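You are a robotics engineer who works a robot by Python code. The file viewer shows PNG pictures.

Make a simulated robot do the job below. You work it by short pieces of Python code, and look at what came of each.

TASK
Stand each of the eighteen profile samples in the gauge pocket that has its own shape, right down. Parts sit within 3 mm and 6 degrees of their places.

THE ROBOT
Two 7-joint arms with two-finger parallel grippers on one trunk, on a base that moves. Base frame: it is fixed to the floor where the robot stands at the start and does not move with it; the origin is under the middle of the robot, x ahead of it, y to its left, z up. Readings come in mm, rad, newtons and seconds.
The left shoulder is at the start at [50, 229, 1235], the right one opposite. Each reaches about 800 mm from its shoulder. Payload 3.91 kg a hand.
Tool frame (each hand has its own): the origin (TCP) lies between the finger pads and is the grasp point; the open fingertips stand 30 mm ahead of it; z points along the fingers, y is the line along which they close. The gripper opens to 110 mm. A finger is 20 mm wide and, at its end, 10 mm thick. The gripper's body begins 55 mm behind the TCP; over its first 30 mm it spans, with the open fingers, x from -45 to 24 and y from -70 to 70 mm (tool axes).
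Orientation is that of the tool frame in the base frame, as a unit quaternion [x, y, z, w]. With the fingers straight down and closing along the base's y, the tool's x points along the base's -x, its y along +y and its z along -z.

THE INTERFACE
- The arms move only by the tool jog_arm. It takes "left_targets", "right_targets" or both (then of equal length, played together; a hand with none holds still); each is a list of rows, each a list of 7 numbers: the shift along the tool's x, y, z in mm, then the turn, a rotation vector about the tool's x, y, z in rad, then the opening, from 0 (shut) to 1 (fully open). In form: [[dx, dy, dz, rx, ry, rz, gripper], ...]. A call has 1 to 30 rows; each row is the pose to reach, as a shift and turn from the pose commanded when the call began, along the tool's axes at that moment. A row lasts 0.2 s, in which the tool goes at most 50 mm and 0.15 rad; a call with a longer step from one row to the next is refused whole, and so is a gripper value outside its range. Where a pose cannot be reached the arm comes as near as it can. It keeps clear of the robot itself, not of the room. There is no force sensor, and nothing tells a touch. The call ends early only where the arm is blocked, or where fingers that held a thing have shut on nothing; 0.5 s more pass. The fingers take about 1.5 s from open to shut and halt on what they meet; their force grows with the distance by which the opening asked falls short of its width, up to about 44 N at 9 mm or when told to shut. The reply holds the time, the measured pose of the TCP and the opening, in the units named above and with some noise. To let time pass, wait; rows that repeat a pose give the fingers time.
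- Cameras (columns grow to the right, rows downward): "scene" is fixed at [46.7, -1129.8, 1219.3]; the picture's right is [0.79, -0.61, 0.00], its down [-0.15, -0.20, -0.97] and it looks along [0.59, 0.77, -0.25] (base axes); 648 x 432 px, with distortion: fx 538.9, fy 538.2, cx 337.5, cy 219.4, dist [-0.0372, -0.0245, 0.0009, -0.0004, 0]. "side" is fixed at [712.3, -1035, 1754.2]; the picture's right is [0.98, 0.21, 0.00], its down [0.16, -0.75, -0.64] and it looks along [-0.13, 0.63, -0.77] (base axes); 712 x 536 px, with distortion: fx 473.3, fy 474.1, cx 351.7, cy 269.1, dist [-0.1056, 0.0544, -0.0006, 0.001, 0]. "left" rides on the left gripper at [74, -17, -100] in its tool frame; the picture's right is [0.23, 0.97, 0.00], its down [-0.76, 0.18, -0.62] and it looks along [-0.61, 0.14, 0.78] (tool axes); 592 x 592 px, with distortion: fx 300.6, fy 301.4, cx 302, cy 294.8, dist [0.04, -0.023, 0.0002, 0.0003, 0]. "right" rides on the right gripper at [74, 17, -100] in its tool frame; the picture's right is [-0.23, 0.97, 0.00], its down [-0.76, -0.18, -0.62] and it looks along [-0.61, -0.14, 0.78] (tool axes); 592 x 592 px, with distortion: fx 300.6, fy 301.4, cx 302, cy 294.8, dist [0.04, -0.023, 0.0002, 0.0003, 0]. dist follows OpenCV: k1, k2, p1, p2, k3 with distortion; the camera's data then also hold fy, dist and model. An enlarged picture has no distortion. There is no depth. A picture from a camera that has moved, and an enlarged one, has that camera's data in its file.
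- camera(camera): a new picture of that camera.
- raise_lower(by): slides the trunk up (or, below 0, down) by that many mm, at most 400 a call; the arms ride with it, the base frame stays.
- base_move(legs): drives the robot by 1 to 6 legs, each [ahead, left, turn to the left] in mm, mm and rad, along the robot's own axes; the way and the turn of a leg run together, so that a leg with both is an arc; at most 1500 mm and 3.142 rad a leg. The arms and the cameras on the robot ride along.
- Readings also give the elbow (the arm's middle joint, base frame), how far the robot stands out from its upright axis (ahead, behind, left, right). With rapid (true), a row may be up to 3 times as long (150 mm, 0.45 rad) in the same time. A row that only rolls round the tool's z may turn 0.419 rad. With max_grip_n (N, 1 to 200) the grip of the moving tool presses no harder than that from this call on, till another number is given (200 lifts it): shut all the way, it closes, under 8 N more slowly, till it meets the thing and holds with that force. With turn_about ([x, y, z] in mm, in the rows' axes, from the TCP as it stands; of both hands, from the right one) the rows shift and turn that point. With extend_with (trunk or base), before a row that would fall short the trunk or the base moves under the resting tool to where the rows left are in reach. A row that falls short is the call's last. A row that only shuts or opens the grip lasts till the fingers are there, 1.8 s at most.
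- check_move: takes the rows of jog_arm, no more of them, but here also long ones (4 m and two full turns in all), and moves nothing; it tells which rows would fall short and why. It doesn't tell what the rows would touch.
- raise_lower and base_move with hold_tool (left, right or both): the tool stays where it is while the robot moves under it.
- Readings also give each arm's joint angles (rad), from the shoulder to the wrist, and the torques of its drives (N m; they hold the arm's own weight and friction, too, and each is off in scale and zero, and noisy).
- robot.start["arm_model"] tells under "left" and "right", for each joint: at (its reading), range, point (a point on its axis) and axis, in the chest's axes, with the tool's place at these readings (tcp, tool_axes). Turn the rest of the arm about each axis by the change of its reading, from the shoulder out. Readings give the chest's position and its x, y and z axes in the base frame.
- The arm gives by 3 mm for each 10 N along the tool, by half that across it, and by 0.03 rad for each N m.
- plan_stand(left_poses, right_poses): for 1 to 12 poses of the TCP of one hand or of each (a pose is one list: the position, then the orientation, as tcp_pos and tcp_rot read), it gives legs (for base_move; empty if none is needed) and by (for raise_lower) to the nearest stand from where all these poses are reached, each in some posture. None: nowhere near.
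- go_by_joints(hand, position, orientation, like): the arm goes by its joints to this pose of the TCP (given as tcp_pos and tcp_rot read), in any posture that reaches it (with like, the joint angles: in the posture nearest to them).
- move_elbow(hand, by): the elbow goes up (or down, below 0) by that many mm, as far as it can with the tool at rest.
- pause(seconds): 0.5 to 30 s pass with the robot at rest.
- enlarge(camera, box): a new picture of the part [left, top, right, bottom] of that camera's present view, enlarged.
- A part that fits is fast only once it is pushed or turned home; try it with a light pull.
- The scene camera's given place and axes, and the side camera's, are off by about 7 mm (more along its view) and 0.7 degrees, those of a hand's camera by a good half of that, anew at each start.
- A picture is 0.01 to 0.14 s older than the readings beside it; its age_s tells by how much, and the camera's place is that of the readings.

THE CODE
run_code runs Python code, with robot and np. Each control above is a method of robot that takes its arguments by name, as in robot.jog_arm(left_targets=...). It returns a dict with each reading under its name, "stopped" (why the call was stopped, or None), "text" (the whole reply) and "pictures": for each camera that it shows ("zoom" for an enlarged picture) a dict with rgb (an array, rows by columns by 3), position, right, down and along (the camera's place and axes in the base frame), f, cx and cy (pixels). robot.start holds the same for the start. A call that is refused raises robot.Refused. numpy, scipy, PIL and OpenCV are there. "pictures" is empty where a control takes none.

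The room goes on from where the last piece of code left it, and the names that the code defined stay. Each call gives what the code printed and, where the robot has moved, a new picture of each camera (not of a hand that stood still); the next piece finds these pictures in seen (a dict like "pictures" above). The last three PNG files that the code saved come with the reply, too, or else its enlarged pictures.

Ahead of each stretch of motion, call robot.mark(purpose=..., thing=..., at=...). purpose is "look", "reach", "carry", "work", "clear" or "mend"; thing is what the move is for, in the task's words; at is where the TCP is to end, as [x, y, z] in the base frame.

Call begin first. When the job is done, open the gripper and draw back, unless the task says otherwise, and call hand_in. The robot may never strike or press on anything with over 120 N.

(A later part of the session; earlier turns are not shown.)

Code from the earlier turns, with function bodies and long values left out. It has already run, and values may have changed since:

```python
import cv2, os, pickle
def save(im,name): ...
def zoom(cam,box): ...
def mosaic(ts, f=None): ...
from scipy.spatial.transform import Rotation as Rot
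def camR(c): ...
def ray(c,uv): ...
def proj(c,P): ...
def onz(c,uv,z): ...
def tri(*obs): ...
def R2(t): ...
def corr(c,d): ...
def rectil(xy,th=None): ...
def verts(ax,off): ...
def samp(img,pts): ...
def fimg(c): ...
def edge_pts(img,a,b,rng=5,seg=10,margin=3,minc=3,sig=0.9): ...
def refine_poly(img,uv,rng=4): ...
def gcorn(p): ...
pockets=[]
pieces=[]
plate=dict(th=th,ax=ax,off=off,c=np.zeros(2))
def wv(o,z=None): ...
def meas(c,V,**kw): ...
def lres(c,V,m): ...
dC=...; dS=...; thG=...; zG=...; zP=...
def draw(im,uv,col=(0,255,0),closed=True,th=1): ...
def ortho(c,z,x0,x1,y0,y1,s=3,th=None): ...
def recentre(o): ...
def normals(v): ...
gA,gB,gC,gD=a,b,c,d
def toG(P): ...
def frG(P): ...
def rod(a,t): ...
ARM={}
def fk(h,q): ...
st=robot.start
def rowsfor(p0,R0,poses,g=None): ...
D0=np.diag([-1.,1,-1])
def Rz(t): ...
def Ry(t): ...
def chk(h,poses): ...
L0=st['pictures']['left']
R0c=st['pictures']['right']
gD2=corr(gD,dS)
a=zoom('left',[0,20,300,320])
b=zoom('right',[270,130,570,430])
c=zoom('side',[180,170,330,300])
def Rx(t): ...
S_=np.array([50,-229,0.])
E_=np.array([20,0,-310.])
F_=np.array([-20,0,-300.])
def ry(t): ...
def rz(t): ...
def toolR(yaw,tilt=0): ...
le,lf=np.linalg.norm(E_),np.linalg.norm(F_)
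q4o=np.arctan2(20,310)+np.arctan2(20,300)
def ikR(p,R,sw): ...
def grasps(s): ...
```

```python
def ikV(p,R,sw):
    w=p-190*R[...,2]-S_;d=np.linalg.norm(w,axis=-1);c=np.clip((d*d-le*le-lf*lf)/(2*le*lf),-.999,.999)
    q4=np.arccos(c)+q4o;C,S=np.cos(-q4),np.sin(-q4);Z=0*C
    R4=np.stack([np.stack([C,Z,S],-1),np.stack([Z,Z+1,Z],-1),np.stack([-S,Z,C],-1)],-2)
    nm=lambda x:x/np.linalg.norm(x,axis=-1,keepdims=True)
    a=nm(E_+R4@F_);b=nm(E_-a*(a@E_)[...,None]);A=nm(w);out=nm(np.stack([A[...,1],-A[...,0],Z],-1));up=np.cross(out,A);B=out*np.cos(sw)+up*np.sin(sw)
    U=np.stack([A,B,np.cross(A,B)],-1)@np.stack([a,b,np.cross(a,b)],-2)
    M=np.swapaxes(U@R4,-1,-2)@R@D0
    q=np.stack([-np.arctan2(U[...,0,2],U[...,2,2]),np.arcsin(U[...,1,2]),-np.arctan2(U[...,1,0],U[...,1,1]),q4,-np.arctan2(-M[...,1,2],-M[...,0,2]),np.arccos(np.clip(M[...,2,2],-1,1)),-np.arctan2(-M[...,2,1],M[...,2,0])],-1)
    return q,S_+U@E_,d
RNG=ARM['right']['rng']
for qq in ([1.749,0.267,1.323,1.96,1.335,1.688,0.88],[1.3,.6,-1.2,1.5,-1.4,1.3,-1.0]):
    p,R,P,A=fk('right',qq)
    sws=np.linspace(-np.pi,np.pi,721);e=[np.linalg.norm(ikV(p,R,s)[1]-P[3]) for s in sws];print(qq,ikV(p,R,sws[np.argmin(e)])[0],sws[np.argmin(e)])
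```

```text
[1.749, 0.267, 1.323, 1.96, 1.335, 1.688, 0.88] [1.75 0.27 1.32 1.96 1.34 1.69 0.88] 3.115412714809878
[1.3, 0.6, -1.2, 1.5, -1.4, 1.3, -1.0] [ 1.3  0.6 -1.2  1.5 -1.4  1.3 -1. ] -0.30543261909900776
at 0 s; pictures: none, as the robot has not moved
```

```python
import itertools
zT=zP-60;zF=zG-16
AXS={0:[0,1],1:[1],2:[1],3:[1],4:[0],5:[0],6:[1],7:[1],8:[1],9:[0],10:[0,1],11:[1],12:[1],13:[0],14:[0],15:[1],16:[0],17:[1]}
pieces[3]['gr'][1]['g'][0]=11.;pieces[1]['gr'][1]['g'][0]=-11.5
for s in pieces: s['G']=np.r_[toG(np.r_[s['c'],0])[:2],s['th']-thG]
for p in pockets+[plate]: p['G']=toG(np.r_[p['c'],0])[:2];p['v']=verts(p['ax'],p['off'])
def boxpts(x,y,z): return np.array(list(itertools.product(x,y,z)),float)
HP=np.vstack([np.c_[boxpts([-45,24],[-70,70],[-55,-110]),np.zeros(8)],[[84,19,-113,27],[0,0,-130,44],[0,0,-190,58]]])
DEPTH=29 # fingertip centre below the sample's top
def gpose(xyth,ztop,gr,flip,tilt):
    yaw=xyth[2]+(0 if gr['a']==1 else np.pi/2)+flip*np.pi
    R=toolR(yaw,tilt);c=np.r_[xyth[:2]+R2(xyth[2])@gr['g'],ztop-DEPTH/2]
    tip=c+R[:,2]*(DEPTH/2)/np.cos(tilt)
    return tip-30*R[:,2],R,yaw
wrap=lambda a:(a+np.pi)%(2*np.pi)-np.pi
opts=[]
for i,s in enumerate(pieces):
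    for a in AXS[i]:
        for flip in (0,1):
            for k in s['ks']:
                for t in range(-40,31,5):
                    gr=s['gr'][a];p1,R1,y1=gpose(s['G'],zP,gr,flip,np.radians(t));p2,R2_,y2=gpose(np.r_[pockets[s['pk']]['G'],k*np.pi/2],zF+60,gr,flip,np.radians(t))
                    cl=1147-((HP[:,:3]@R1.T+p1)[:,0]+HP[:,3]).max()
                    if cl<9: continue
                    opts.append(dict(i=i,a=a,flip=flip,k=k,t=t,cl=cl,y1=wrap(y1),y2=wrap(y2),P=np.array([p1,p1+[0,0,85],p2+[0,0,80],p2]),R=np.array([R1,R1,R2_,R2_])))
OP=np.array([o['P'] for o in opts]);OR=np.array([o['R'] for o in opts]);OI=np.array([o['i'] for o in opts]);OT=np.array([o['t'] for o in opts]);OD=np.array([wrap(o['y2']-o['y1']) for o in opts])
def standeval(sx,sy,hd,cz,sw=-0.2):
    Rb=rz(hd);b=np.array([sx,sy,cz])-Rb@S_
    p=(OP-b)@Rb;R=Rb.T@OR
    q,E,d=ikV(p,R,sw)
    mj=np.minimum(q-RNG[:,0],RNG[:,1]-q);mj[...,3]=9
    hp=np.einsum('...ij,kj->...ki',R,HP[:,:3])+p[...,None,:]
    sc=(np.linalg.norm(np.maximum(np.stack([hp[...,0]-95,abs(hp[...,1])-170],-1),0),axis=-1)-HP[:,3]).min(-1)
    m=np.minimum.reduce([mj.min(-1)/0.3,(d-226)/50,(608-d)/45,sc/30,(1.57-q[...,1])/0.3]).min(-1)
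    dq7=q[:,3,6]-q[:,0,6]
    return m,b,q,d,dq7
tab=[];keys=[]
for hd in (15,25,35,45):
  for cz in (1235,1280):
    for sx in (460,480,500,520,540):
        for sy in range(-460,41,20):
            m,b,q,d,dq7=standeval(sx,sy,np.radians(hd),cz)
            kn=b+rz(np.radians(hd))@[155,-180,0]
            if kn[0]>555 and kn[1]>-140: continue
            if b[0]>420: continue
            sc=np.minimum(m,1)-0.004*abs(OT)-0.06*np.maximum(abs(dq7)-1.5,0)
            tab.append([sc[OI==i].max() for i in range(18)]);keys.append((sx,sy,hd,cz))
tab=np.array(tab);K=np.array(keys);print(tab.shape)
pr=np.maximum(tab[:,None],tab[None]);val=pr.min(-1)+0.5*pr.mean(-1)
for same in (1,0):
    v=val-9*same*((K[:,None,2]!=K[None,:,2])|(K[:,None,3]!=K[None,:,3]));v=np.triu(v)
    for f in np.argsort(-v.ravel())[:5]:
        a,b=divmod(f,len(K));print(K[a],K[b],pr[a,b])
```

```text
(676, 18)
[ 460   40   15 1280] [ 480 -300   15 1280] [0.99 0.36 0.86 0.01 1.   0.62 1.   0.57 0.68 0.75 0.98 0.94 0.01 0.61 0.93 0.3  0.5  0.05]
[ 460   40   15 1280] [ 480 -280   15 1280] [ 0.99  0.36  0.86  0.01  1.    0.7   1.    0.55  0.66  0.84  0.98  0.91 -0.    0.56  0.84  0.24  0.41  0.  ]
[ 460   40   15 1280] [ 480 -320   15 1280] [ 0.99  0.36  0.86  0.01  1.    0.56  1.    0.67  0.53  0.61  0.98  0.96  0.04  0.67  0.93  0.35  0.58 -0.01]
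[ 460   40   25 1280] [ 540 -440   25 1280] [ 0.99  0.04  0.51  0.01  0.96  0.86  1.    1.    0.42  0.68  0.98  0.95 -0.02  1.    0.58  0.8   0.9  -0.03]
[ 480   40   25 1280] [ 540 -440   25 1280] [ 0.99  0.03  0.53 -0.02  0.96  0.86  1.    1.    0.42  0.68  0.98  0.95 -0.02  1.    0.58  0.8   0.9  -0.03]
[ 460   40   15 1280] [ 540 -440   35 1280] [0.99 0.36 0.86 0.01 0.96 0.86 1.   1.   0.42 0.68 1.   0.95 0.05 1.   0.58 0.8  0.9  0.12]
[ 460   40   15 1280] [ 540 -440   45 1280] [0.99 0.36 0.86 0.01 0.96 0.86 1.   1.   0.42 0.68 1.   0.95 0.05 1.   0.58 0.8  0.9  0.12]
[ 460   40   25 1280] [ 540 -440   35 1280] [0.99 0.04 0.51 0.01 0.96 0.86 1.   1.   0.42 0.68 1.   0.95 0.05 1.   0.58 0.8  0.9  0.12]
[ 460   40   25 1280] [ 540 -440   45 1280] [0.99 0.04 0.51 0.01 0.96 0.86 1.   1.   0.42 0.68 1.   0.95 0.05 1.   0.58 0.8  0.9  0.12]
[ 460   40   15 1280] [ 480 -300   15 1280] [0.99 0.36 0.86 0.01 1.   0.62 1.   0.57 0.68 0.75 0.98 0.94 0.01 0.61 0.93 0.3  0.5  0.05]
at 0 s; pictures: none, as the robot has not moved
```

```python
for i in (1,2,3,8,12,15,17):
    print(i,'tilts',{(o['flip']):[x['t'] for x in opts if x['i']==i and x['flip']==o['flip'] and x['k']==o['k']] for o in opts if o['i']==i})
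    for a in np.argsort(-tab[:,i])[:2]:
        sx,sy,hd,cz=K[a];m,b,q,d,dq7=standeval(sx,sy,np.radians(hd),cz);sc=np.minimum(m,1)-0.004*abs(OT)-0.06*np.maximum(abs(dq7)-1.5,0)-9*(OI!=i);j=np.argmax(sc);o=opts[j]
        print('  ',K[a],'%.2f'%tab[a,i],'t',o['t'],'cl %.0f'%o['cl'],np.degrees([o['y1'],o['y2']]),'d',d[j],'q6',q[j,:,5],'q7',q[j,:,6])
```

```text
1 tilts {0: [-40, -35, -30, -25, -20, -15, -10, -5, 0, 5, 10, 15, 20, 25, 30], 1: [-40, -35, -30, -25, -20, -15, -10, -5, 0, 5, 10, 15, 20, 25, 30]}
   [ 460    0   15 1280] 0.39 t -25 cl 80 [ -8.57 -90.  ] d [585.81 561.95 548.59 571.11] q6 [1.7  1.84 1.78 1.66] q7 [-2.68 -2.54 -2.29 -2.41]
   [ 460   20   15 1280] 0.38 t -20 cl 96 [ -8.57 -90.  ] d [569.09 545.65 550.57 571.98] q6 [1.64 1.78 1.73 1.61] q7 [-2.63 -2.52 -2.31 -2.42]
2 tilts {0: [-15, -10, -5, 0, 5, 10, 15, 20, 25, 30], 1: [-40, -35, -30, -25, -20, -15, -10, -5, 0, 5]}
   [ 460  -60   15 1235] 0.98 t -5 cl 33 [ 178.74 -180.  ] d [560.08 545.27 365.25 385.05] q6 [1.37 1.52 1.58 1.45] q7 [0.65 0.7  0.4  0.35]
   [ 460  -80   15 1235] 0.98 t -5 cl 33 [ 178.74 -180.  ] d [563.18 548.45 354.53 374.89] q6 [1.37 1.52 1.59 1.46] q7 [0.68 0.72 0.46 0.42]
3 tilts {1: [-40]}
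   [ 460   40   15 1280] 0.01 t -40 cl 11 [-164.64   90.  ] d [586.43 557.92 365.38 404.54] q6 [0.56 0.73 1.94 1.79] q7 [-0.01  0.17  2.17  2.2 ]
   [ 460   40   45 1280] 0.01 t -40 cl 11 [-164.64   90.  ] d [586.43 557.92 365.38 404.54] q6 [0.56 0.73 1.94 1.79] q7 [-0.01  0.17  2.17  2.2 ]
8 tilts {0: [5, 10, 15, 20, 25, 30], 1: [-40, -35, -30, -25]}
   [ 520 -400   15 1235] 0.78 t -35 cl 43 [175.2   0. ] d [559.88 538.96 275.93 311.8 ] q6 [1.17 1.34 1.54 1.46] q7 [ 1.33  1.3  -1.42 -1.55]
   [ 520 -400   45 1235] 0.78 t -35 cl 43 [175.2   0. ] d [559.88 538.96 275.93 311.8 ] q6 [1.17 1.34 1.54 1.46] q7 [ 1.33  1.3  -1.42 -1.55]
12 tilts {0: [20, 25, 30], 1: [-40, -35]}
   [ 460 -360   15 1280] 0.30 t -40 cl 31 [171.87 -90.  ] d [583.06 554.37 251.61 305.71] q6 [0.83 1.03 1.19 1.1 ] q7 [ 1.11  1.1  -1.13 -1.29]
   [ 460 -340   15 1280] 0.26 t -35 cl 18 [171.87 -90.  ] d [586.04 559.29 248.25 299.85] q6 [0.85 1.05 1.25 1.15] q7 [ 0.96  0.98 -1.11 -1.25]
15 tilts {0: [25, 30], 1: [-40, -35]}
   [ 540 -440   35 1280] 0.80 t 25 cl 12 [ -10.07 -180.  ] d [538.36 512.3  357.59 391.26] q6 [1.12 1.29 1.69 1.58] q7 [-2.04 -2.04  1.3   1.19]
   [ 540 -440   25 1280] 0.80 t 25 cl 12 [ -10.07 -180.  ] d [538.36 512.3  357.59 391.26] q6 [1.12 1.29 1.69 1.58] q7 [-2.04 -2.04  1.3   1.19]
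17 tilts {0: [20, 25, 30], 1: [-40, -35, -30]}
   [ 520 -240   25 1280] 0.21 t 20 cl 15 [ 20.5 -90. ] d [581.62 558.7  419.57 447.3 ] q6 [1.   1.15 1.9  1.76] q7 [2.72 2.84 0.19 0.13]
   [ 520 -240   15 1280] 0.21 t 20 cl 15 [ 20.5 -90. ] d [581.62 558.7  419.57 447.3 ] q6 [1.   1.15 1.9  1.76] q7 [2.72 2.84 0.19 0.13]
at 0 s; pictures: none, as the robot has not moved
```

```python
def boxedges(x,y,z):
    P=boxpts(x,y,z);return [(P[a],P[b]) for a in range(8) for b in range(a) if bin(a^b).count('1')==1]
def overlay(c,p,R,gap,sy=1):
    im=c['rgb'].copy()
    E=boxedges([-24,24],[-56,56],[-55,-105])+boxedges([-45,-24],[-20,20],[-62,-105])+boxedges([-10,10],[gap/2,gap/2+10],[-40,30])+boxedges([-10,10],[-gap/2,-gap/2-10],[-40,30])
    for a,b in E: draw(im,proj(c,np.array([a,b])@R.T+p),(255,255,0),False)
    for q in ([84,19*sy,-113,27],[0,0,-130,44],[0,0,-190,58]):
        P=R@q[:3]+p;u=proj(c,P);cv2.circle(im,tuple(u.astype(int)),int(q[3]*c['f']/((P-c['position'])@c['along'])),(255,0,0),1)
    return im
pr_=np.array(st['right_tcp_pos']);pl_=np.array(st['left_tcp_pos'])
a=overlay(corr(gA,dC),pr_,D0,110);b=overlay(corr(gB,dS),pr_,D0,110);c=overlay(corr(gC,dS),pl_,D0,110,-1)
im=np.hstack([np.pad(a[:,:300],((0,539-a.shape[0]),(0,0),(0,0))),b[:,60:460],c[:,180:520]]);save(cv2.resize(im,None,fx=1.6,fy=1.6,interpolation=cv2.INTER_CUBIC),'a.png')
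```

```text
at 0 s; pictures: a.png
```

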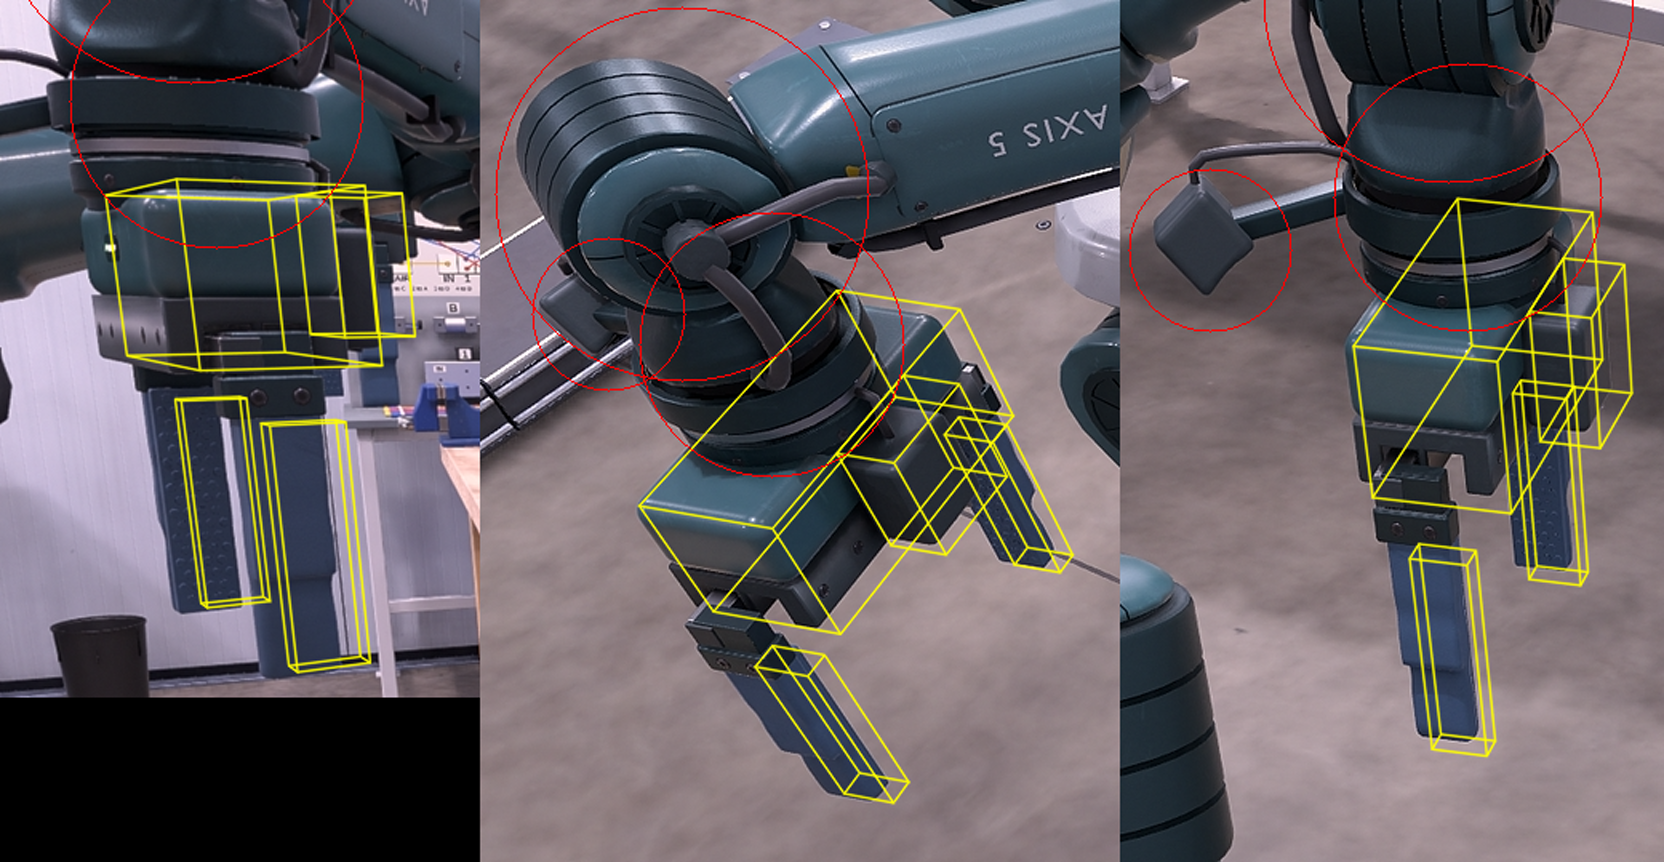

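```python
def handpts(gap):
    return np.vstack([np.c_[np.vstack([boxpts([-24,24],[-57,57],[-55,-105]),boxpts([-45],[-21,21],[-60,-105]),boxpts([-10,10],[-gap/2-10,gap/2+10],[30]),boxpts([-12,12],[-gap/2-18,gap/2+18],[0])]),np.zeros(20)],[[84,19,-113,27],[0,0,-130,44],[0,0,-190,58]]])
HP=handpts(60)
pieces[3]['gr'][1]['g'][0]=5.
opts=[]
for i,s in enumerate(pieces):
    for a in AXS[i]:
        for flip in (0,1):
            for k in s['ks']:
                for t in range(-40,31,5):
                    gr=s['gr'][a];p1,R1,y1=gpose(s['G'],zP,gr,flip,np.radians(t));p2,R2_,y2=gpose(np.r_[pockets[s['pk']]['G'],k*np.pi/2],zF+60,gr,flip,np.radians(t))
                    H=handpts(gr['w']+12);e=1147-((H[:,:3]@R1.T+p1)[:,0]+H[:,3]);cl=min(e[:12].min(),e[16:].min())
                    if cl<14 or e.min()<7: continue
                    opts.append(dict(i=i,a=a,flip=flip,k=k,t=t,cl=e.min(),y1=wrap(y1),y2=wrap(y2),P=np.array([p1,p1+[0,0,85],p2+[0,0,80],p2]),R=np.array([R1,R1,R2_,R2_])))
OP=np.array([o['P'] for o in opts]);OR=np.array([o['R'] for o in opts]);OI=np.array([o['i'] for o in opts]);OT=np.array([o['t'] for o in opts])
for i in (3,8,12,15,17): print(i,sorted({(o['flip'],o['t'],round(o['cl'])) for o in opts if o['i']==i}))
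def standeval(sx,sy,hd,cz,sw=-0.2):
    Rb=rz(hd);b=np.array([sx,sy,cz])-Rb@S_
    p=(OP-b)@Rb;R=Rb.T@OR
    q,E,d=ikV(p,R,sw)
    mj=np.minimum(q-RNG[:,0],RNG[:,1]-q);mj[...,3]=9
    hp=np.einsum('...ij,kj->...ki',R,HP[:,:3])+p[...,None,:]
    sc=(np.linalg.norm(np.maximum(np.stack([hp[...,0]-95,abs(hp[...,1])-170],-1),0),axis=-1)-HP[:,3]).min(-1)
    m=np.minimum.reduce([mj.min(-1)/0.3,(d-226)/50,(608-d)/40,sc/30,(1.57-q[...,1])/0.3])
    return m,b,q,d
keys=[];M1=[];M2=[];Q1=[];Q2=[]
hd=15;cz=1235
for sx in range(380,561,20):
    for sy in range(-460,41,20):
        m,b,q,d=standeval(sx,sy,np.radians(hd),cz);kn=b+rz(np.radians(hd))@[155,-180,0]
        if kn[0]>555 and kn[1]>-140: continue
        if b[0]>440: continue
        keys.append((sx,sy));M1.append(m[:,:2].min(1));M2.append(m[:,2:].min(1));Q1.append(q[:,0,6]);Q2.append(q[:,3,6])
K=np.array(keys);M1=np.array(M1);M2=np.array(M2);Q1=np.array(Q1);Q2=np.array(Q2)
starts=np.searchsorted(OI,np.arange(18))
def scv(a,b): return np.minimum(np.minimum(M1[a],M2[b]),1)-0.005*abs(OT)-0.06*np.maximum(abs(Q2[b]-Q1[a])-1.5,0)
T=np.array([[np.maximum.reduceat(scv(a,b),starts) for b in range(len(K))] for a in range(len(K))],dtype=np.float32)
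def evalseq(sq):
    best=T[sq,sq].max(0);how=[(sq[j],sq[j]) for j in T[sq,sq].argmax(0)];free=list(zip(sq[:-1],sq[1:]))
    for i in np.argsort(best):
        if not free: break
        v=[T[a,b,i] for a,b in free];j=int(np.argmax(v))
        if v[j]>best[i]+.05: best[i]=v[j];how[i]=free.pop(j)
    return best.min()+best.mean()-0.0002*np.linalg.norm(np.diff(K[sq],axis=0),axis=1).sum(),best,how
rg=np.random.default_rng(0);sol={}
for n in (2,3,4):
    bb=(-9,)
    for rep in range(25):
        sq=list(rg.integers(len(K),size=n))
        for sweep in range(3):
            for j in range(n):
                sq[j]=max(range(len(K)),key=lambda c:evalseq(sq[:j]+[c]+sq[j+1:])[0])
        e=evalseq(sq)
        if e[0]>bb[0]: bb=(*e,list(sq))
    sol[n]=bb;print(n,K[bb[3]].tolist(),bb[1],[(i,K[a].tolist(),K[b].tolist()) for i,(a,b) in enumerate(bb[2]) if a!=b])
```

```text
3 [(0, 25, 9), (0, 30, 8)]
8 [(0, 5, 25), (0, 10, 33), (0, 15, 40), (0, 20, 47), (0, 25, 47), (0, 30, 46), (1, -40, 43), (1, -35, 43), (1, -30, 31), (1, -25, 18)]
12 [(0, 20, 19), (0, 25, 18), (0, 30, 16), (1, -40, 14), (1, -35, 15)]
15 [(0, 20, 16), (0, 25, 15), (0, 30, 14), (1, -40, 11), (1, -35, 12)]
17 [(0, 10, 20), (0, 15, 27), (0, 20, 29), (0, 25, 28), (0, 30, 27), (1, -40, 24), (1, -35, 25), (1, -30, 14)]
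2 [[460, -60], [540, -440]] [ 0.95 -0.11  0.98 -0.12  1.    0.85  0.88  1.    0.75  0.91  0.85  0.92 -0.09  1.    0.48  0.73  0.74  0.13] [(14, [460, -60], [540, -440])]
3 [[520, -260], [440, 20], [440, -340]] [0.97 0.18 0.82 0.26 0.9  0.45 1.   0.84 0.64 0.8  0.99 0.96 0.18 0.77 0.94 0.17 0.56 0.24] [(3, [520, -260], [440, 20]), (8, [440, 20], [440, -340])]
4 [[540, -440], [380, -260], [540, -220], [380, 40]] [0.97 0.46 0.78 0.48 0.9  0.85 0.98 1.   0.75 0.91 0.98 0.96 0.45 1.   0.79 0.73 0.74 0.45] [(3, [540, -220], [380, 40]), (12, [540, -440], [380, -260])]
at 0 s; pictures: none, as the robot has not moved
```

```python
def standbest(sx,sy,hd,cz):
    rs=[standeval(sx,sy,np.radians(hd),cz,sw) for sw in (-.25,0,-.5,.25,-.75)]
    m=np.array([np.minimum(r[0],1)-pen for r,pen in zip(rs,(0,0,0.03,.12,.12))]);j=m.argmax(0)
    q7=np.take_along_axis(np.array([r[2][...,6] for r in rs]),j[None],0)[0]
    return m.max(0),rs[0][1],q7
allsol={}
for cz in (1235,1280):
    keys=[];M1=[];M2=[];Q1=[];Q2=[]
    for hd in (0,15,30):
      for sx in range(400,561,20):
        for sy in range(-440,41,30):
            m,b,q7=standbest(sx,sy,hd,cz);kn=b+rz(np.radians(hd))@[155,-180,0];kl=b+rz(np.radians(hd))@[155,130,0]
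            if kn[0]>560 and kn[1]>-140: continue
            if kl[0]>550 and kl[1]>-90: continue
            if b[0]>440: continue
            keys.append((sx,sy,hd*4));M1.append(m[:,:2].min(1));M2.append(m[:,2:].min(1));Q1.append(q7[:,0]);Q2.append(q7[:,3])
    K=np.array(keys);M1=np.array(M1);M2=np.array(M2);Q1=np.array(Q1);Q2=np.array(Q2)
    T=np.array([np.maximum.reduceat(scv(a,slice(None)),starts,axis=1) for a in range(len(K))],dtype=np.float32)
    for n in (2,3):
        bb=(-9,)
        for rep in range(20):
            sq=list(rg.integers(len(K),size=n))
            for sweep in range(3):
                for j in range(n):
                    sq[j]=max(range(len(K)),key=lambda c:evalseq(sq[:j]+[c]+sq[j+1:])[0])
            e=evalseq(sq)
            if e[0]>bb[0]: bb=(*e,list(sq))
        allsol[cz,n]=[(i,K[a].tolist(),K[b].tolist(),int(np.argmax(scv(a,b)-9*(OI!=i)))) for i,(a,b) in enumerate(bb[2])]
        print(cz,n,K[bb[3]].tolist(),bb[1],[(i,K[a].tolist(),K[b].tolist()) for i,(a,b) in enumerate(bb[2]) if a!=b])
```

```text
1235 2 [[520, -260, 60], [440, -230, 0]] [0.97 0.82 0.62 0.51 0.99 0.69 1.   0.67 0.61 0.81 0.97 0.87 0.66 0.95 0.93 0.68 0.57 0.45] [(15, [520, -260, 60], [440, -230, 0])]
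1235 3 [[560, -440, 120], [540, -230, 60], [420, -200, 0]] [0.97 0.95 0.84 0.69 1.   0.8  1.   0.98 0.71 0.91 1.   0.95 0.76 1.   0.94 0.77 0.77 0.69] [(12, [540, -230, 60], [420, -200, 0]), (17, [560, -440, 120], [540, -230, 60])]
1280 2 [[540, -230, 60], [480, -290, 60]] [0.97 0.56 0.65 0.67 1.   0.6  1.   0.75 0.73 0.83 0.98 0.94 0.69 0.85 0.89 0.62 0.52 0.6 ] [(1, [540, -230, 60], [480, -290, 60])]
1280 3 [[560, -440, 120], [560, -260, 120], [440, -170, 0]] [0.98 0.93 0.88 0.69 1.   0.85 1.   1.   0.74 0.91 1.   0.95 0.74 1.   0.95 0.79 0.87 0.69] [(12, [560, -260, 120], [440, -170, 0]), (17, [560, -440, 120], [560, -260, 120])]
at 0 s; pictures: none, as the robot has not moved
```

```python
LOG=[];last=st
def note(r,tag=''):
    global last
    last=r;LOG.append((tag,{k:v for k,v in r.items() if k!='pictures'}))
    if r['stopped']: print('STOPPED',r['stopped'],r['text'])
    return r
def tcp(r=None,h='right'):
    r=r or last;return np.array(r[h+'_tcp_pos']),Rot.from_quat(r[h+'_tcp_rot']).as_matrix()
def ease(u): return u*u*(3-2*u)
pl0,Rl0=tcp(st,'left');pl1=np.array([300,340,1100.])
ps=[(pl0+(pl1-pl0)*ease(u),toolR(np.radians(70)*ease(u))) for u in np.linspace(0,1,14)[1:]]
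rows=rowsfor(pl0,Rl0,ps,1.0)
c=robot.check_move(left_targets=rows)['text'];print(c)
pr1=np.array([470,-150,1070.]);Rr1=toolR(np.radians(177.5))
qn=ikV(pr1-[0,0,1235],Rr1,-0.2)[0];print(qn)
if 'short' not in c or 'no row' in c.lower() or 'none' in c.lower():
    robot.mark(purpose='clear',thing='idle left hand, out of the way of the gauge',at=pl1.tolist())
    r=note(robot.jog_arm(left_targets=rows),'park')
    robot.mark(purpose='reach',thing='profile samples',at=pr1.tolist())
    r=note(robot.go_by_joints(hand='right',position=pr1.tolist(),orientation=Rot.from_matrix(Rr1).as_quat().tolist(),like=qn.tolist()),'ready');print(r['text'])
```

```text
every row is in reach
[ 1.43  0.64 -1.31  1.72 -1.65  1.76  1.11]
Traceback (most recent call last):
  File "code20", line 21, in <module>
    r=note(robot.go_by_joints(hand='right',position=pr1.tolist(),orientation=Rot.from_matrix(Rr1).as_quat().tolist(),like=qn.tolist()),'ready');print(r['text'])
           ~~~~~~~~~~~~~~~~~~^^^^^^^^^^^^^^^^^^^^^^^^^^^^^^^^^^^^^^^^^^^^^^^^^^^^^^^^^^^^^^^^^^^^^^^^^^^^^^^^^^^^^^^^^^^^^^^^^^^^^^^^^
Refused: it found no way there; nothing moved
at 3 s; pictures: scene, left, side
```

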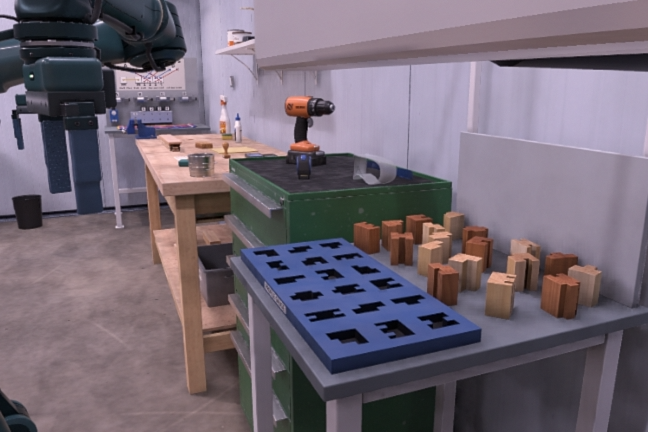

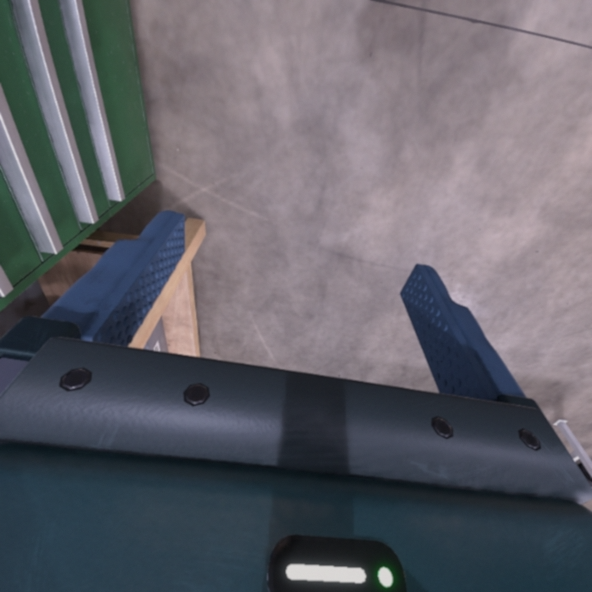

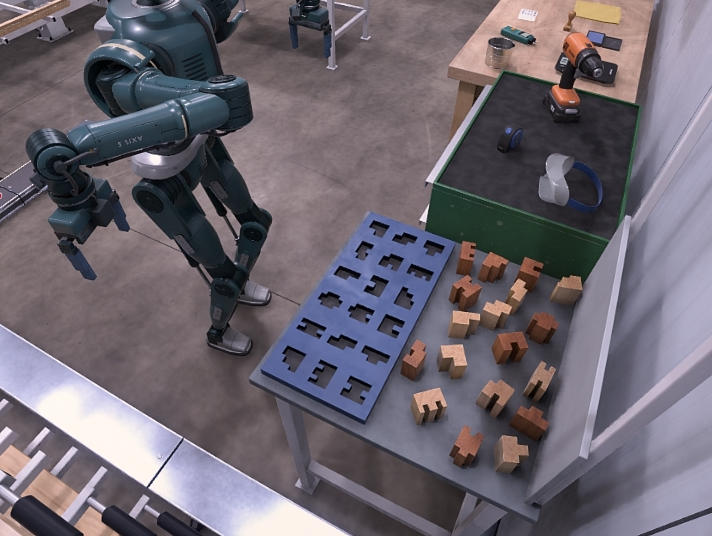

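```python
print(last['text'])
ikV0=ikV
def ikV(p,R,sw):
    q,E,d=ikV0(p,R,sw);q=q.copy();q[...,4]=wrap(q[...,4]+np.pi);q[...,5]*=-1;q[...,6]=wrap(q[...,6]+np.pi);return q,E,d
for cz in (1235,):
    keys=[];M1=[];M2=[];Q1=[];Q2=[]
    for hd in (0,15,30):
      for sx in range(400,561,20):
        for sy in range(-440,41,30):
            m,b,q7=standbest(sx,sy,hd,cz);kn=b+rz(np.radians(hd))@[155,-180,0];kl=b+rz(np.radians(hd))@[155,130,0]
            if kn[0]>560 and kn[1]>-140: continue
            if kl[0]>550 and kl[1]>-90: continue
            if b[0]>440: continue
            keys.append((sx,sy,hd*4));M1.append(m[:,:2].min(1));M2.append(m[:,2:].min(1));Q1.append(q7[:,0]);Q2.append(q7[:,3])
    K=np.array(keys);M1=np.array(M1);M2=np.array(M2);Q1=np.array(Q1);Q2=np.array(Q2)
    T=np.array([np.maximum.reduceat(scv(a,slice(None)),starts,axis=1) for a in range(len(K))],dtype=np.float32)
    for n in (2,3):
        bb=(-9,)
        for rep in range(20):
            sq=list(rg.integers(len(K),size=n))
            for sweep in range(3):
                for j in range(n):
                    sq[j]=max(range(len(K)),key=lambda c:evalseq(sq[:j]+[c]+sq[j+1:])[0])
            e=evalseq(sq)
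            if e[0]>bb[0]: bb=(*e,list(sq))
        allsol['f',n]=[(i,K[a].tolist(),K[b].tolist(),int(np.argmax(scv(a,b)-9*(OI!=i)))) for i,(a,b) in enumerate(bb[2])]
        print(cz,n,K[bb[3]].tolist(),bb[1],[(i,K[a].tolist(),K[b].tolist()) for i,(a,b) in enumerate(bb[2]) if a!=b])
for i,a,b,j in allsol['f',3]:
    o=opts[j];print(i,a,b,'ax',o['a'],'t',o['t'],np.degrees([o['y1'],o['y2']]).round())
q0=np.array(last['right_joint angles'])
def jdev(q0,q1):
    P=np.array([fk('right',q0+(q1-q0)*u)[0] for u in np.linspace(0,1,21)]);a,b=P[0],P[-1]
    u=np.clip((P-a)@(b-a)/((b-a)@(b-a)),0,1);return np.linalg.norm(P-a-u[:,None]*(b-a),axis=1).max(),min(a[2],b[2])-P[:,2].min()
for p in ([470,-150,1070],[550,-150,1070],[470,-300,1070],[550,-200,1020]):
  for sw in (-.2,-.6,-1.):
    q=ikV(np.array(p)-[0,0,1235.],toolR(0),sw)[0];print(p,sw,q,np.round(jdev(q0,q)))
```

```text
t: 3.0
left_tcp_pos: [301.5, 340.0, 1101.8]
left_tcp_rot: [-0.573, 0.82, -0.001, 0.0]
left_finger_gap: 109.9
left_joint angles: [1.899, 1.539, -1.677, 2.323, -1.41, 1.721, -1.126]
left_joint torques: [4.93, -2.63, 3.93, -0.51, -0.07, 0.15, 0.01]
left_elbow: [79.7, 537.9, 1243.5]
right_tcp_pos: [163.9, -571.1, 1142.0]
right_tcp_rot: [0.001, 1.0, 0.0, 0.001]
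right_finger_gap: 110.0
right_joint angles: [1.749, 0.267, 1.323, 1.96, 1.335, 1.688, 0.88]
right_joint torques: [6.59, -0.56, -7.56, -1.04, 0.18, -0.13, -0.06]
right_elbow: [335.0, -331.6, 1290.5]
left joints allow a turn about the tool's z of: [1.745, -4.014]
trunk travel left (down, up): [-455.0, 48.0]
robot x, y, heading: [-3.4, -2.0, 0.002]
stands out: [404.0, 295.0, 601.0, 641.0]
chest position: [-0.1, -0.8, 1233.3]
chest axes: [[1.0, 0.0, 0.0001], [0.0, 1.0, -0.0001], [-0.0001, 0.0001, 1.0]]
1235 2 [[560, -320, 120], [440, -230, 0]] [0.97 0.82 0.62 0.37 0.99 0.69 1.   0.67 0.61 0.78 0.98 0.87 0.56 0.98 0.93 0.66 0.59 0.46] [(15, [560, -320, 120], [440, -230, 0])]
1235 3 [[560, -260, 120], [440, -110, 0], [500, -440, 120]] [0.98 0.67 0.93 0.64 0.93 0.78 1.   1.   0.81 0.74 1.   0.95 0.55 1.   0.73 0.79 0.91 0.57] [(3, [560, -260, 120], [440, -110, 0]), (8, [440, -110, 0], [500, -440, 120])]
0 [440, -110, 0] [440, -110, 0] ax 0 t 0 [103.   0.]
1 [440, -110, 0] [440, -110, 0] ax 1 t 25 [ -9. -90.]
2 [440, -110, 0] [440, -110, 0] ax 1 t 15 [-1.  0.]
3 [560, -260, 120] [440, -110, 0] ax 1 t 25 [ 15. -90.]
4 [500, -440, 120] [500, -440, 120] ax 0 t 0 [64.  0.]
5 [440, -110, 0] [440, -110, 0] ax 0 t 20 [78.  0.]
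6 [560, -260, 120] [560, -260, 120] ax 1 t 0 [-2.  0.]
7 [500, -440, 120] [500, -440, 120] ax 1 t 0 [19.  0.]
8 [440, -110, 0] [500, -440, 120] ax 1 t 30 [  -5. -180.]
9 [440, -110, 0] [440, -110, 0] ax 0 t -20 [124.   0.]
10 [500, -440, 120] [500, -440, 120] ax 0 t 0 [120.  90.]
11 [500, -440, 120] [500, -440, 120] ax 1 t 0 [  -8. -180.]
12 [500, -440, 120] [500, -440, 120] ax 1 t -40 [172.  90.]
13 [500, -440, 120] [500, -440, 120] ax 0 t 0 [74. 90.]
14 [440, -110, 0] [440, -110, 0] ax 0 t -5 [132.   0.]
15 [500, -440, 120] [500, -440, 120] ax 1 t 25 [ -10. -180.]
16 [500, -440, 120] [500, -440, 120] ax 0 t -5 [85.  0.]
17 [560, -260, 120] [560, -260, 120] ax 1 t 10 [ 21. -90.]
[470, -150, 1070] -0.2 [ 1.43  0.64 -1.31  1.72  1.49 -1.76  1.06] [632.   0.]
[470, -150, 1070] -0.6 [ 1.12  0.5  -0.87  1.72  1.21 -2.06  0.99] [585.   0.]
[470, -150, 1070] -1.0 [ 0.91  0.27 -0.53  1.72  0.83 -2.32  0.79] [542.   0.]
[550, -150, 1070] -0.2 [ 1.48  0.48 -1.34  1.32  1.44 -1.73  0.82] [647.   0.]
[550, -150, 1070] -0.6 [ 1.24  0.37 -0.92  1.32  1.11 -1.97  0.75] [603.   0.]
[550, -150, 1070] -1.0 [ 1.07  0.19 -0.55  1.32  0.71 -2.17  0.57] [562.   0.]
[470, -300, 1070] -0.2 [ 1.37  0.99 -1.23  1.73  1.49 -1.76  0.71] [629.   0.]
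[470, -300, 1070] -0.6 [ 0.98  0.81 -0.65  1.73  1.21 -2.06  0.64] [566.   0.]
[470, -300, 1070] -1.0 [ 0.81  0.54 -0.28  1.73  0.83 -2.33  0.44] [518.   0.]
[550, -200, 1020] -0.2 [ 1.38  0.59 -1.33  1.35  1.38 -1.66  0.73] [654.   0.]
[550, -200, 1020] -0.6 [ 1.12  0.48 -0.89  1.35  1.05 -1.9   0.64] [605.   0.]
[550, -200, 1020] -1.0 [ 0.95  0.29 -0.5   1.35  0.67 -2.09  0.46] [560.   0.]
at 3 s; pictures: none, as the robot has not moved
```

```python
ikV=ikV0
from scipy.optimize import minimize
def seg(qa,qb,n=9):
    F=[fk('right',qa+(qb-qa)*u) for u in np.linspace(0,1,n)];P=np.array([f[0] for f in F]);a,b=P[0],P[-1]
    u=np.clip((P-a)@(b-a)/((b-a)@(b-a)),0,1)
    pts=np.array([[f[0],f[2][3],f[2][5]] for f in F]).reshape(-1,3)
    cl=np.linalg.norm(np.maximum(np.c_[pts[:,0]-95,abs(pts[:,1])-170],0),axis=1).min()
    return np.linalg.norm(P-a-u[:,None]*(b-a),axis=1).max(),min(a[2],b[2])-P[:,2].min(),np.linalg.norm(np.diff(P,axis=0),axis=1).sum(),cl,P[:,1].min()
def cost(qm):
    a,b=seg(q0,qm),seg(qm,qn)
    return a[2]+b[2]+60*(np.linalg.norm(qm-q0)+np.linalg.norm(qm-qn))+sum(10*max(0,s[0]-165)+10*max(0,s[1]-25)+10*max(0,90-s[3])+10*max(0,-740-s[4]) for s in (a,b))
best=None
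for rep in range(6):
    x0=np.clip((q0+qn)/2+rg.normal(size=7)*.4-np.array([.6,0,0,0,0,1.2,0]),RNG[:,0]+.1,RNG[:,1]-.1)
    r=minimize(cost,x0,method='Nelder-Mead',bounds=list(zip(RNG[:,0]+.1,RNG[:,1]-.1)),options=dict(maxfev=900))
    print(round(r.fun),r.x,np.round(seg(q0,r.x,21)),np.round(seg(r.x,qn,21)),fk('right',r.x)[0])
    if best is None or r.fun<best.fun: best=r
```

```text
1185 [0.15 0.29 0.65 1.79 0.23 1.91 1.03] [  98.    0.  296.  160. -571.] [ 161.    0.  587.  160. -418.] [ 205.97 -418.15  -34.18]
1238 [ 0.79  0.53 -0.16  2.21 -0.03  1.9   1.12] [ 150.    0.  522.   90. -571.] [ 104.    0.  453.   89. -228.] [ 163.7  -228.14   49.14]
1234 [ 0.4   0.53  0.68  2.41 -0.39  1.91  1.14] [ 141.    0.  491.   90. -571.] [  99.    0.  444.   90. -239.] [ 152.71 -239.06    5.23]
1220 [0.45 0.51 0.03 2.11 0.14 1.91 1.19] [ 141.    0.  471.  146. -571.] [ 125.    0.  469.  132. -280.] [ 191.04 -279.87   32.33]
2724 [ 0.96  0.15 -0.23  2.41  0.56  0.21 -0.8 ] [ 207.    0.  758.   92. -587.] [ 208.    0.  737.   90. -164.] [ 194.79 -164.29  300.7 ]
2829 [ 1.04  0.06 -0.15  2.41 -0.08  0.03  0.2 ] [ 200.    0.  757.   86. -578.] [ 229.    0.  790.   89. -171.] [ 192.   -171.45  326.17]
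at 3 s; pictures: none, as the robot has not moved
```

```python
qm=np.array([0.25,0.36,0.42,1.85,0.15,1.85,1.03]);print(np.round(seg(q0,qm,21)),np.round(seg(qm,qn,21)))
pm,Rm=fk('right',qm)[:2];pm=pm+[0,0,1235]
robot.mark(purpose='reach',thing='profile samples',at=pr1.tolist())
r=note(robot.go_by_joints(hand='right',position=pm.tolist(),orientation=Rot.from_matrix(Rm).as_quat().tolist(),like=qm.tolist()),'via');print(r['right_joint angles'],r['t'])
r=note(robot.go_by_joints(hand='right',position=pr1.tolist(),orientation=Rot.from_matrix(Rr1).as_quat().tolist(),like=qn.tolist()),'ready');print(r['text'])
```

```text
[ 124.    0.  393.  181. -571.] [ 153.    0.  525.  181. -365.]
Traceback (most recent call last):
  File "code23", line 5, in <module>
    r=note(robot.go_by_joints(hand='right',position=pm.tolist(),orientation=Rot.from_matrix(Rm).as_quat().tolist(),like=qm.tolist()),'via');print(r['right_joint angles'],r['t'])
           ~~~~~~~~~~~~~~~~~~^^^^^^^^^^^^^^^^^^^^^^^^^^^^^^^^^^^^^^^^^^^^^^^^^^^^^^^^^^^^^^^^^^^^^^^^^^^^^^^^^^^^^^^^^^^^^^^^^^^^^^^
Refused: it found no way there; nothing moved
at 3 s; pictures: scene, side
```

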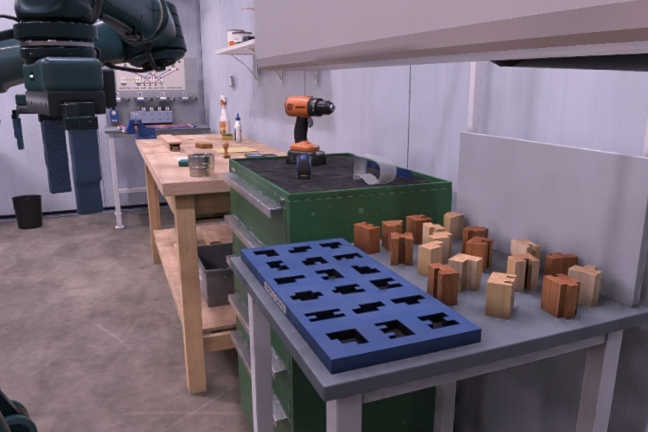

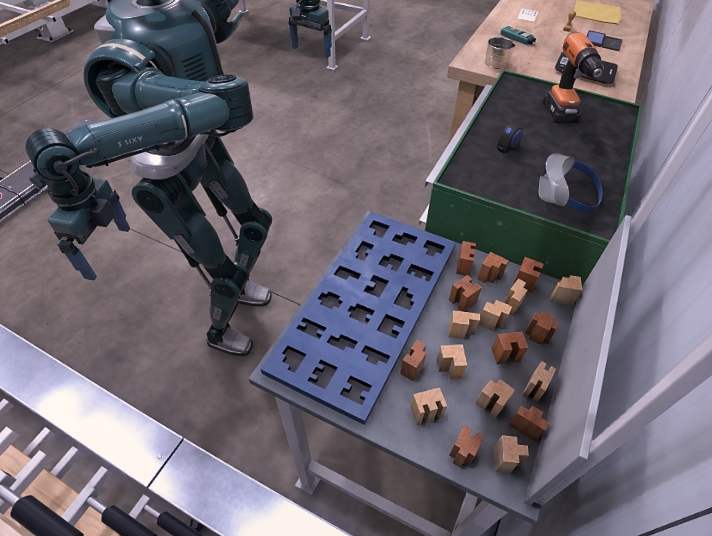

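```python
def chk(h,poses,r=None):
    p0,R0=tcp(r,h)
    return robot.check_move(**{h+'_targets':rowsfor(p0,R0,poses,0.5)})['text']
def bez(qa,qm,qb,u): c=2*qm-(qa+qb)/2;return (1-u)**2*qa+2*u*(1-u)*c+u*u*qb
def jposes(qs): return [(fk('right',q)[0]+[0,0,1235],fk('right',q)[1]) for q in qs]
tail=[(np.array([400,-50,1000.]),toolR(np.pi)),(np.array([260,-14,930.]),toolR(np.pi)),(np.array([300,-250,930.]),toolR(np.pi)),(np.array([300,-440,930.]),toolR(np.pi))]
ps=jposes([bez(q0,qm,qn,u) for u in np.linspace(0,1,25)[1:]])
print(chk('right',ps+tail))
p0_,R0_=tcp()
for yw in (0,90,177):
    ps2=[(p0_+(pr1-p0_)*u,toolR(np.radians(yw)*u)) for u in np.linspace(0,1,13)[1:]]
    print(yw,chk('right',ps2+[(p,toolR(np.radians(yw))) for p,_ in tail]))
```

```text
right hand would fall short: row 24, 25 (row 24: joint 7 at its end (1 is at the shoulder); short by 22.0 mm and 2.059 rad; another posture of the arm reaches the last pose; with extend_with the robot looks for a place from which the rows are in reach)
0 right hand would fall short: row 8, 9, 10, 11, 12, 13, 14, 15, 16 (row 8: the arm would meet the robot's body; short by 29.0 mm and 0.0 rad; another posture of the arm reaches the last pose; with extend_with the robot looks for a place from which the rows are in reach)
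90 right hand would fall short: row 8, 9, 10, 11, 12, 13, 14, 15, 16 (row 8: the arm would meet the robot's body; short by 29.0 mm and 0.087 rad; another posture of the arm reaches the last pose; with extend_with the robot looks for a place from which the rows are in reach)
177 right hand would fall short: row 8, 9, 10, 11, 12, 13, 14, 15, 16 (row 8: the arm would meet the robot's body; short by 28.0 mm and 0.157 rad; another posture of the arm reaches the last pose; with extend_with the robot looks for a place from which the rows are in reach)
at 3 s; pictures: scene, side
```

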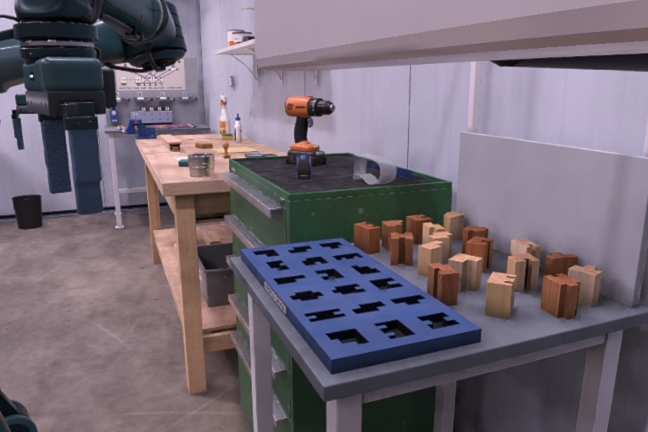

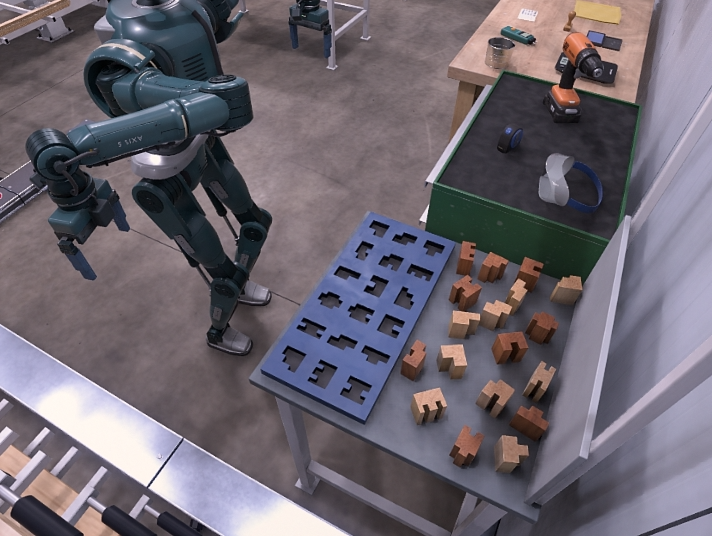

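```python
def rowsfor(p0,R0,poses,g=None):
    out=[];prev=np.zeros(3)
    for ps in poses:
        p,R=ps[0],ps[1];v=Rot.from_matrix(R0.T@R).as_rotvec();n=np.linalg.norm(v)
        if n>1e-6:
            v2=v*(1-2*np.pi/n)
            if np.linalg.norm(v2-prev)<np.linalg.norm(v-prev): v=v2
        prev=v
        out.append([float(x) for x in np.r_[R0.T@(np.asarray(p)-p0),v,ps[2] if len(ps)>2 else g]])
    return out
print(np.array(rowsfor(*tcp(),ps+tail,1))[:,:6])
print(chk('right',ps+tail))
```

```text
[[  30.9     6.41    8.07   -0.02    0.28    0.03]
 [  57.29   13.14    3.7    -0.03    0.56    0.07]
 [  75.92   20.68   -9.51   -0.02    0.81    0.11]
 [  85.05   29.5   -28.04    0.      1.05    0.17]
 [  84.32   40.15  -48.49    0.04    1.28    0.23]
 [  74.49   53.15  -68.02    0.1     1.49    0.3 ]
 [  57.03   69.08  -84.49    0.17    1.68    0.37]
 [  33.88   88.45  -96.59    0.26    1.84    0.45]
 [   7.15  111.69 -103.73    0.37    1.99    0.54]
 [ -21.08  139.09 -105.93    0.49    2.1     0.63]
 [ -48.91  170.76 -103.61    0.63    2.19    0.74]
 [ -74.67  206.49  -97.45    0.77    2.24    0.86]
 [ -97.04  245.74  -88.09    0.92    2.25    1.  ]
 [-115.11  287.58  -76.04    1.06    2.22    1.16]
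 [-128.51  330.61  -61.53    1.18    2.15    1.34]
 [-137.52  373.02  -44.49    1.28    2.04    1.55]
 [-143.2   412.62  -24.7     1.34    1.89    1.77]
 [-147.58  446.91   -2.03    1.35    1.7     2.  ]
 [-153.51  473.31   23.08    1.3     1.48    2.25]
 [-164.49  489.39   49.09    1.18    1.22    2.5 ]
 [-183.96  493.11   72.8     0.99    0.94    2.73]
 [-214.35  483.12   89.15    0.73    0.64    2.93]
 [-255.82  459.05   91.47    0.4     0.33    3.09]
 [-305.06  421.65   72.56    0.     -0.      3.18]
 [-234.77  521.57  142.47    0.     -0.      3.14]
 [ -94.56  557.29  212.19    0.     -0.      3.14]
 [-135.03  321.37  212.27    0.     -0.      3.14]
 [-135.41  131.37  212.27    0.     -0.      3.14]]
every row is in reach
at 3 s; pictures: scene, side
```

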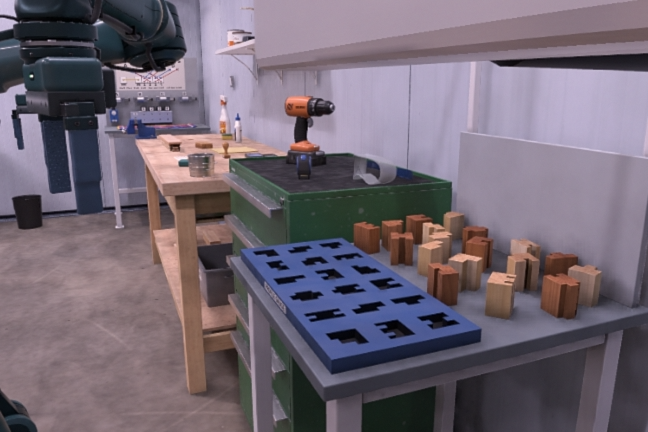

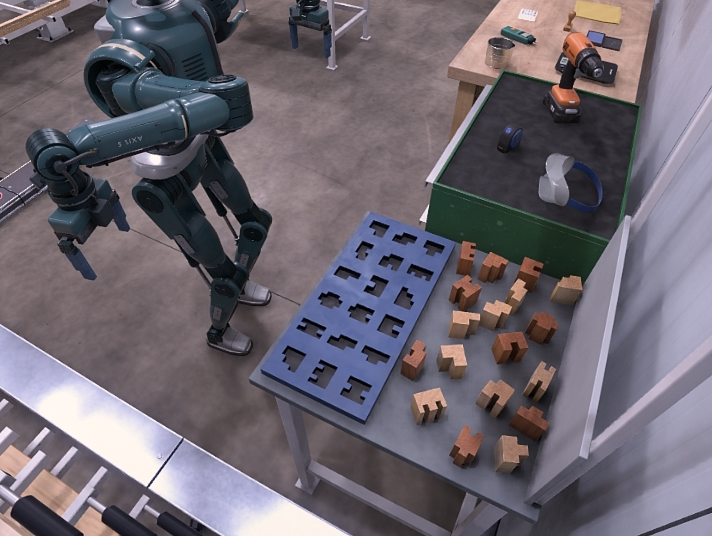

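```python
CMD=[np.array([163.7,-571.1,1141.3]),D0.copy()];GRIP=1.0
def jog(poses,tag='',**kw):
    global CMD,GRIP
    n=int(np.ceil(len(poses)/30));m=int(np.ceil(len(poses)/n))
    for a in range(0,len(poses),m):
        part=poses[a:a+m];rows=rowsfor(*CMD,part,GRIP)
        r=note(robot.jog_arm(right_targets=rows,**kw),tag)
        CMD=[np.array(part[-1][0],float),part[-1][1].copy()];GRIP=rows[-1][6];LOG[-1][1]['cmd']=(CMD[0].copy(),CMD[1].copy())
        if r['stopped']: raise RuntimeError('stopped')
    return r
def cmderr(r=None):
    p,R=tcp(r);return np.r_[p-CMD[0],np.degrees(Rot.from_matrix(R@CMD[1].T).as_rotvec())]
us=np.linspace(0,1,400);P=jposes([bez(q0,qm,qn,u) for u in us])
cst=np.r_[0,np.cumsum([max(np.linalg.norm(a[0]-b[0])/42,Rot.from_matrix(a[1].T@b[1]).magnitude()/.135) for a,b in zip(P[:-1],P[1:])])]
n=int(np.ceil(cst[-1]));uu=np.interp(np.linspace(0,cst[-1],n+1)[1:],cst,us);print(n)
ps=[(p,R,1+(0.55-1)*min(1,u*3)) for (p,R),u in zip(jposes([bez(q0,qm,qn,u) for u in uu]),uu)]
robot.mark(purpose='reach',thing='profile samples',at=pr1.tolist())
r=jog(ps,'ready');print(r['text']);print(cmderr())
```

```text
41
t: 12.2
left_tcp_pos: [301.6, 339.7, 1101.9]
left_tcp_rot: [-0.572, 0.82, -0.001, 0.001]
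left_finger_gap: 109.9
left_joint angles: [1.897, 1.538, -1.681, 2.323, -1.414, 1.719, -1.126]
left_joint torques: [4.9, -1.91, 3.98, -0.14, -0.08, -0.01, 0.02]
left_elbow: [79.7, 540.7, 1244.1]
right_tcp_pos: [468.2, -149.0, 1070.2]
right_tcp_rot: [1.0, -0.021, 0.0, -0.002]
right_finger_gap: 59.8
right_joint angles: [1.436, 0.641, -1.318, 1.726, -1.651, 1.754, 1.105]
right_joint torques: [10.6, 1.02, 7.29, 0.69, 0.13, -0.14, -0.03]
right_elbow: [308.7, -399.3, 1205.8]
right joints allow a turn about the tool's z of: [1.92, -4.014]
trunk travel left (down, up): [-455.0, 48.0]
robot x, y, heading: [-3.4, -2.0, 0.002]
stands out: [569.0, 295.0, 601.0, 466.0]
chest position: [-1.3, 0.5, 1235.6]
chest axes: [[1.0, 0.0, 0.0], [0.0, 1.0, 0.0001], [0.0, -0.0001, 1.0]]
[-1.75  1.07  0.15  0.23 -0.01  0.09]
at 12 s; pictures: scene, right, side
```

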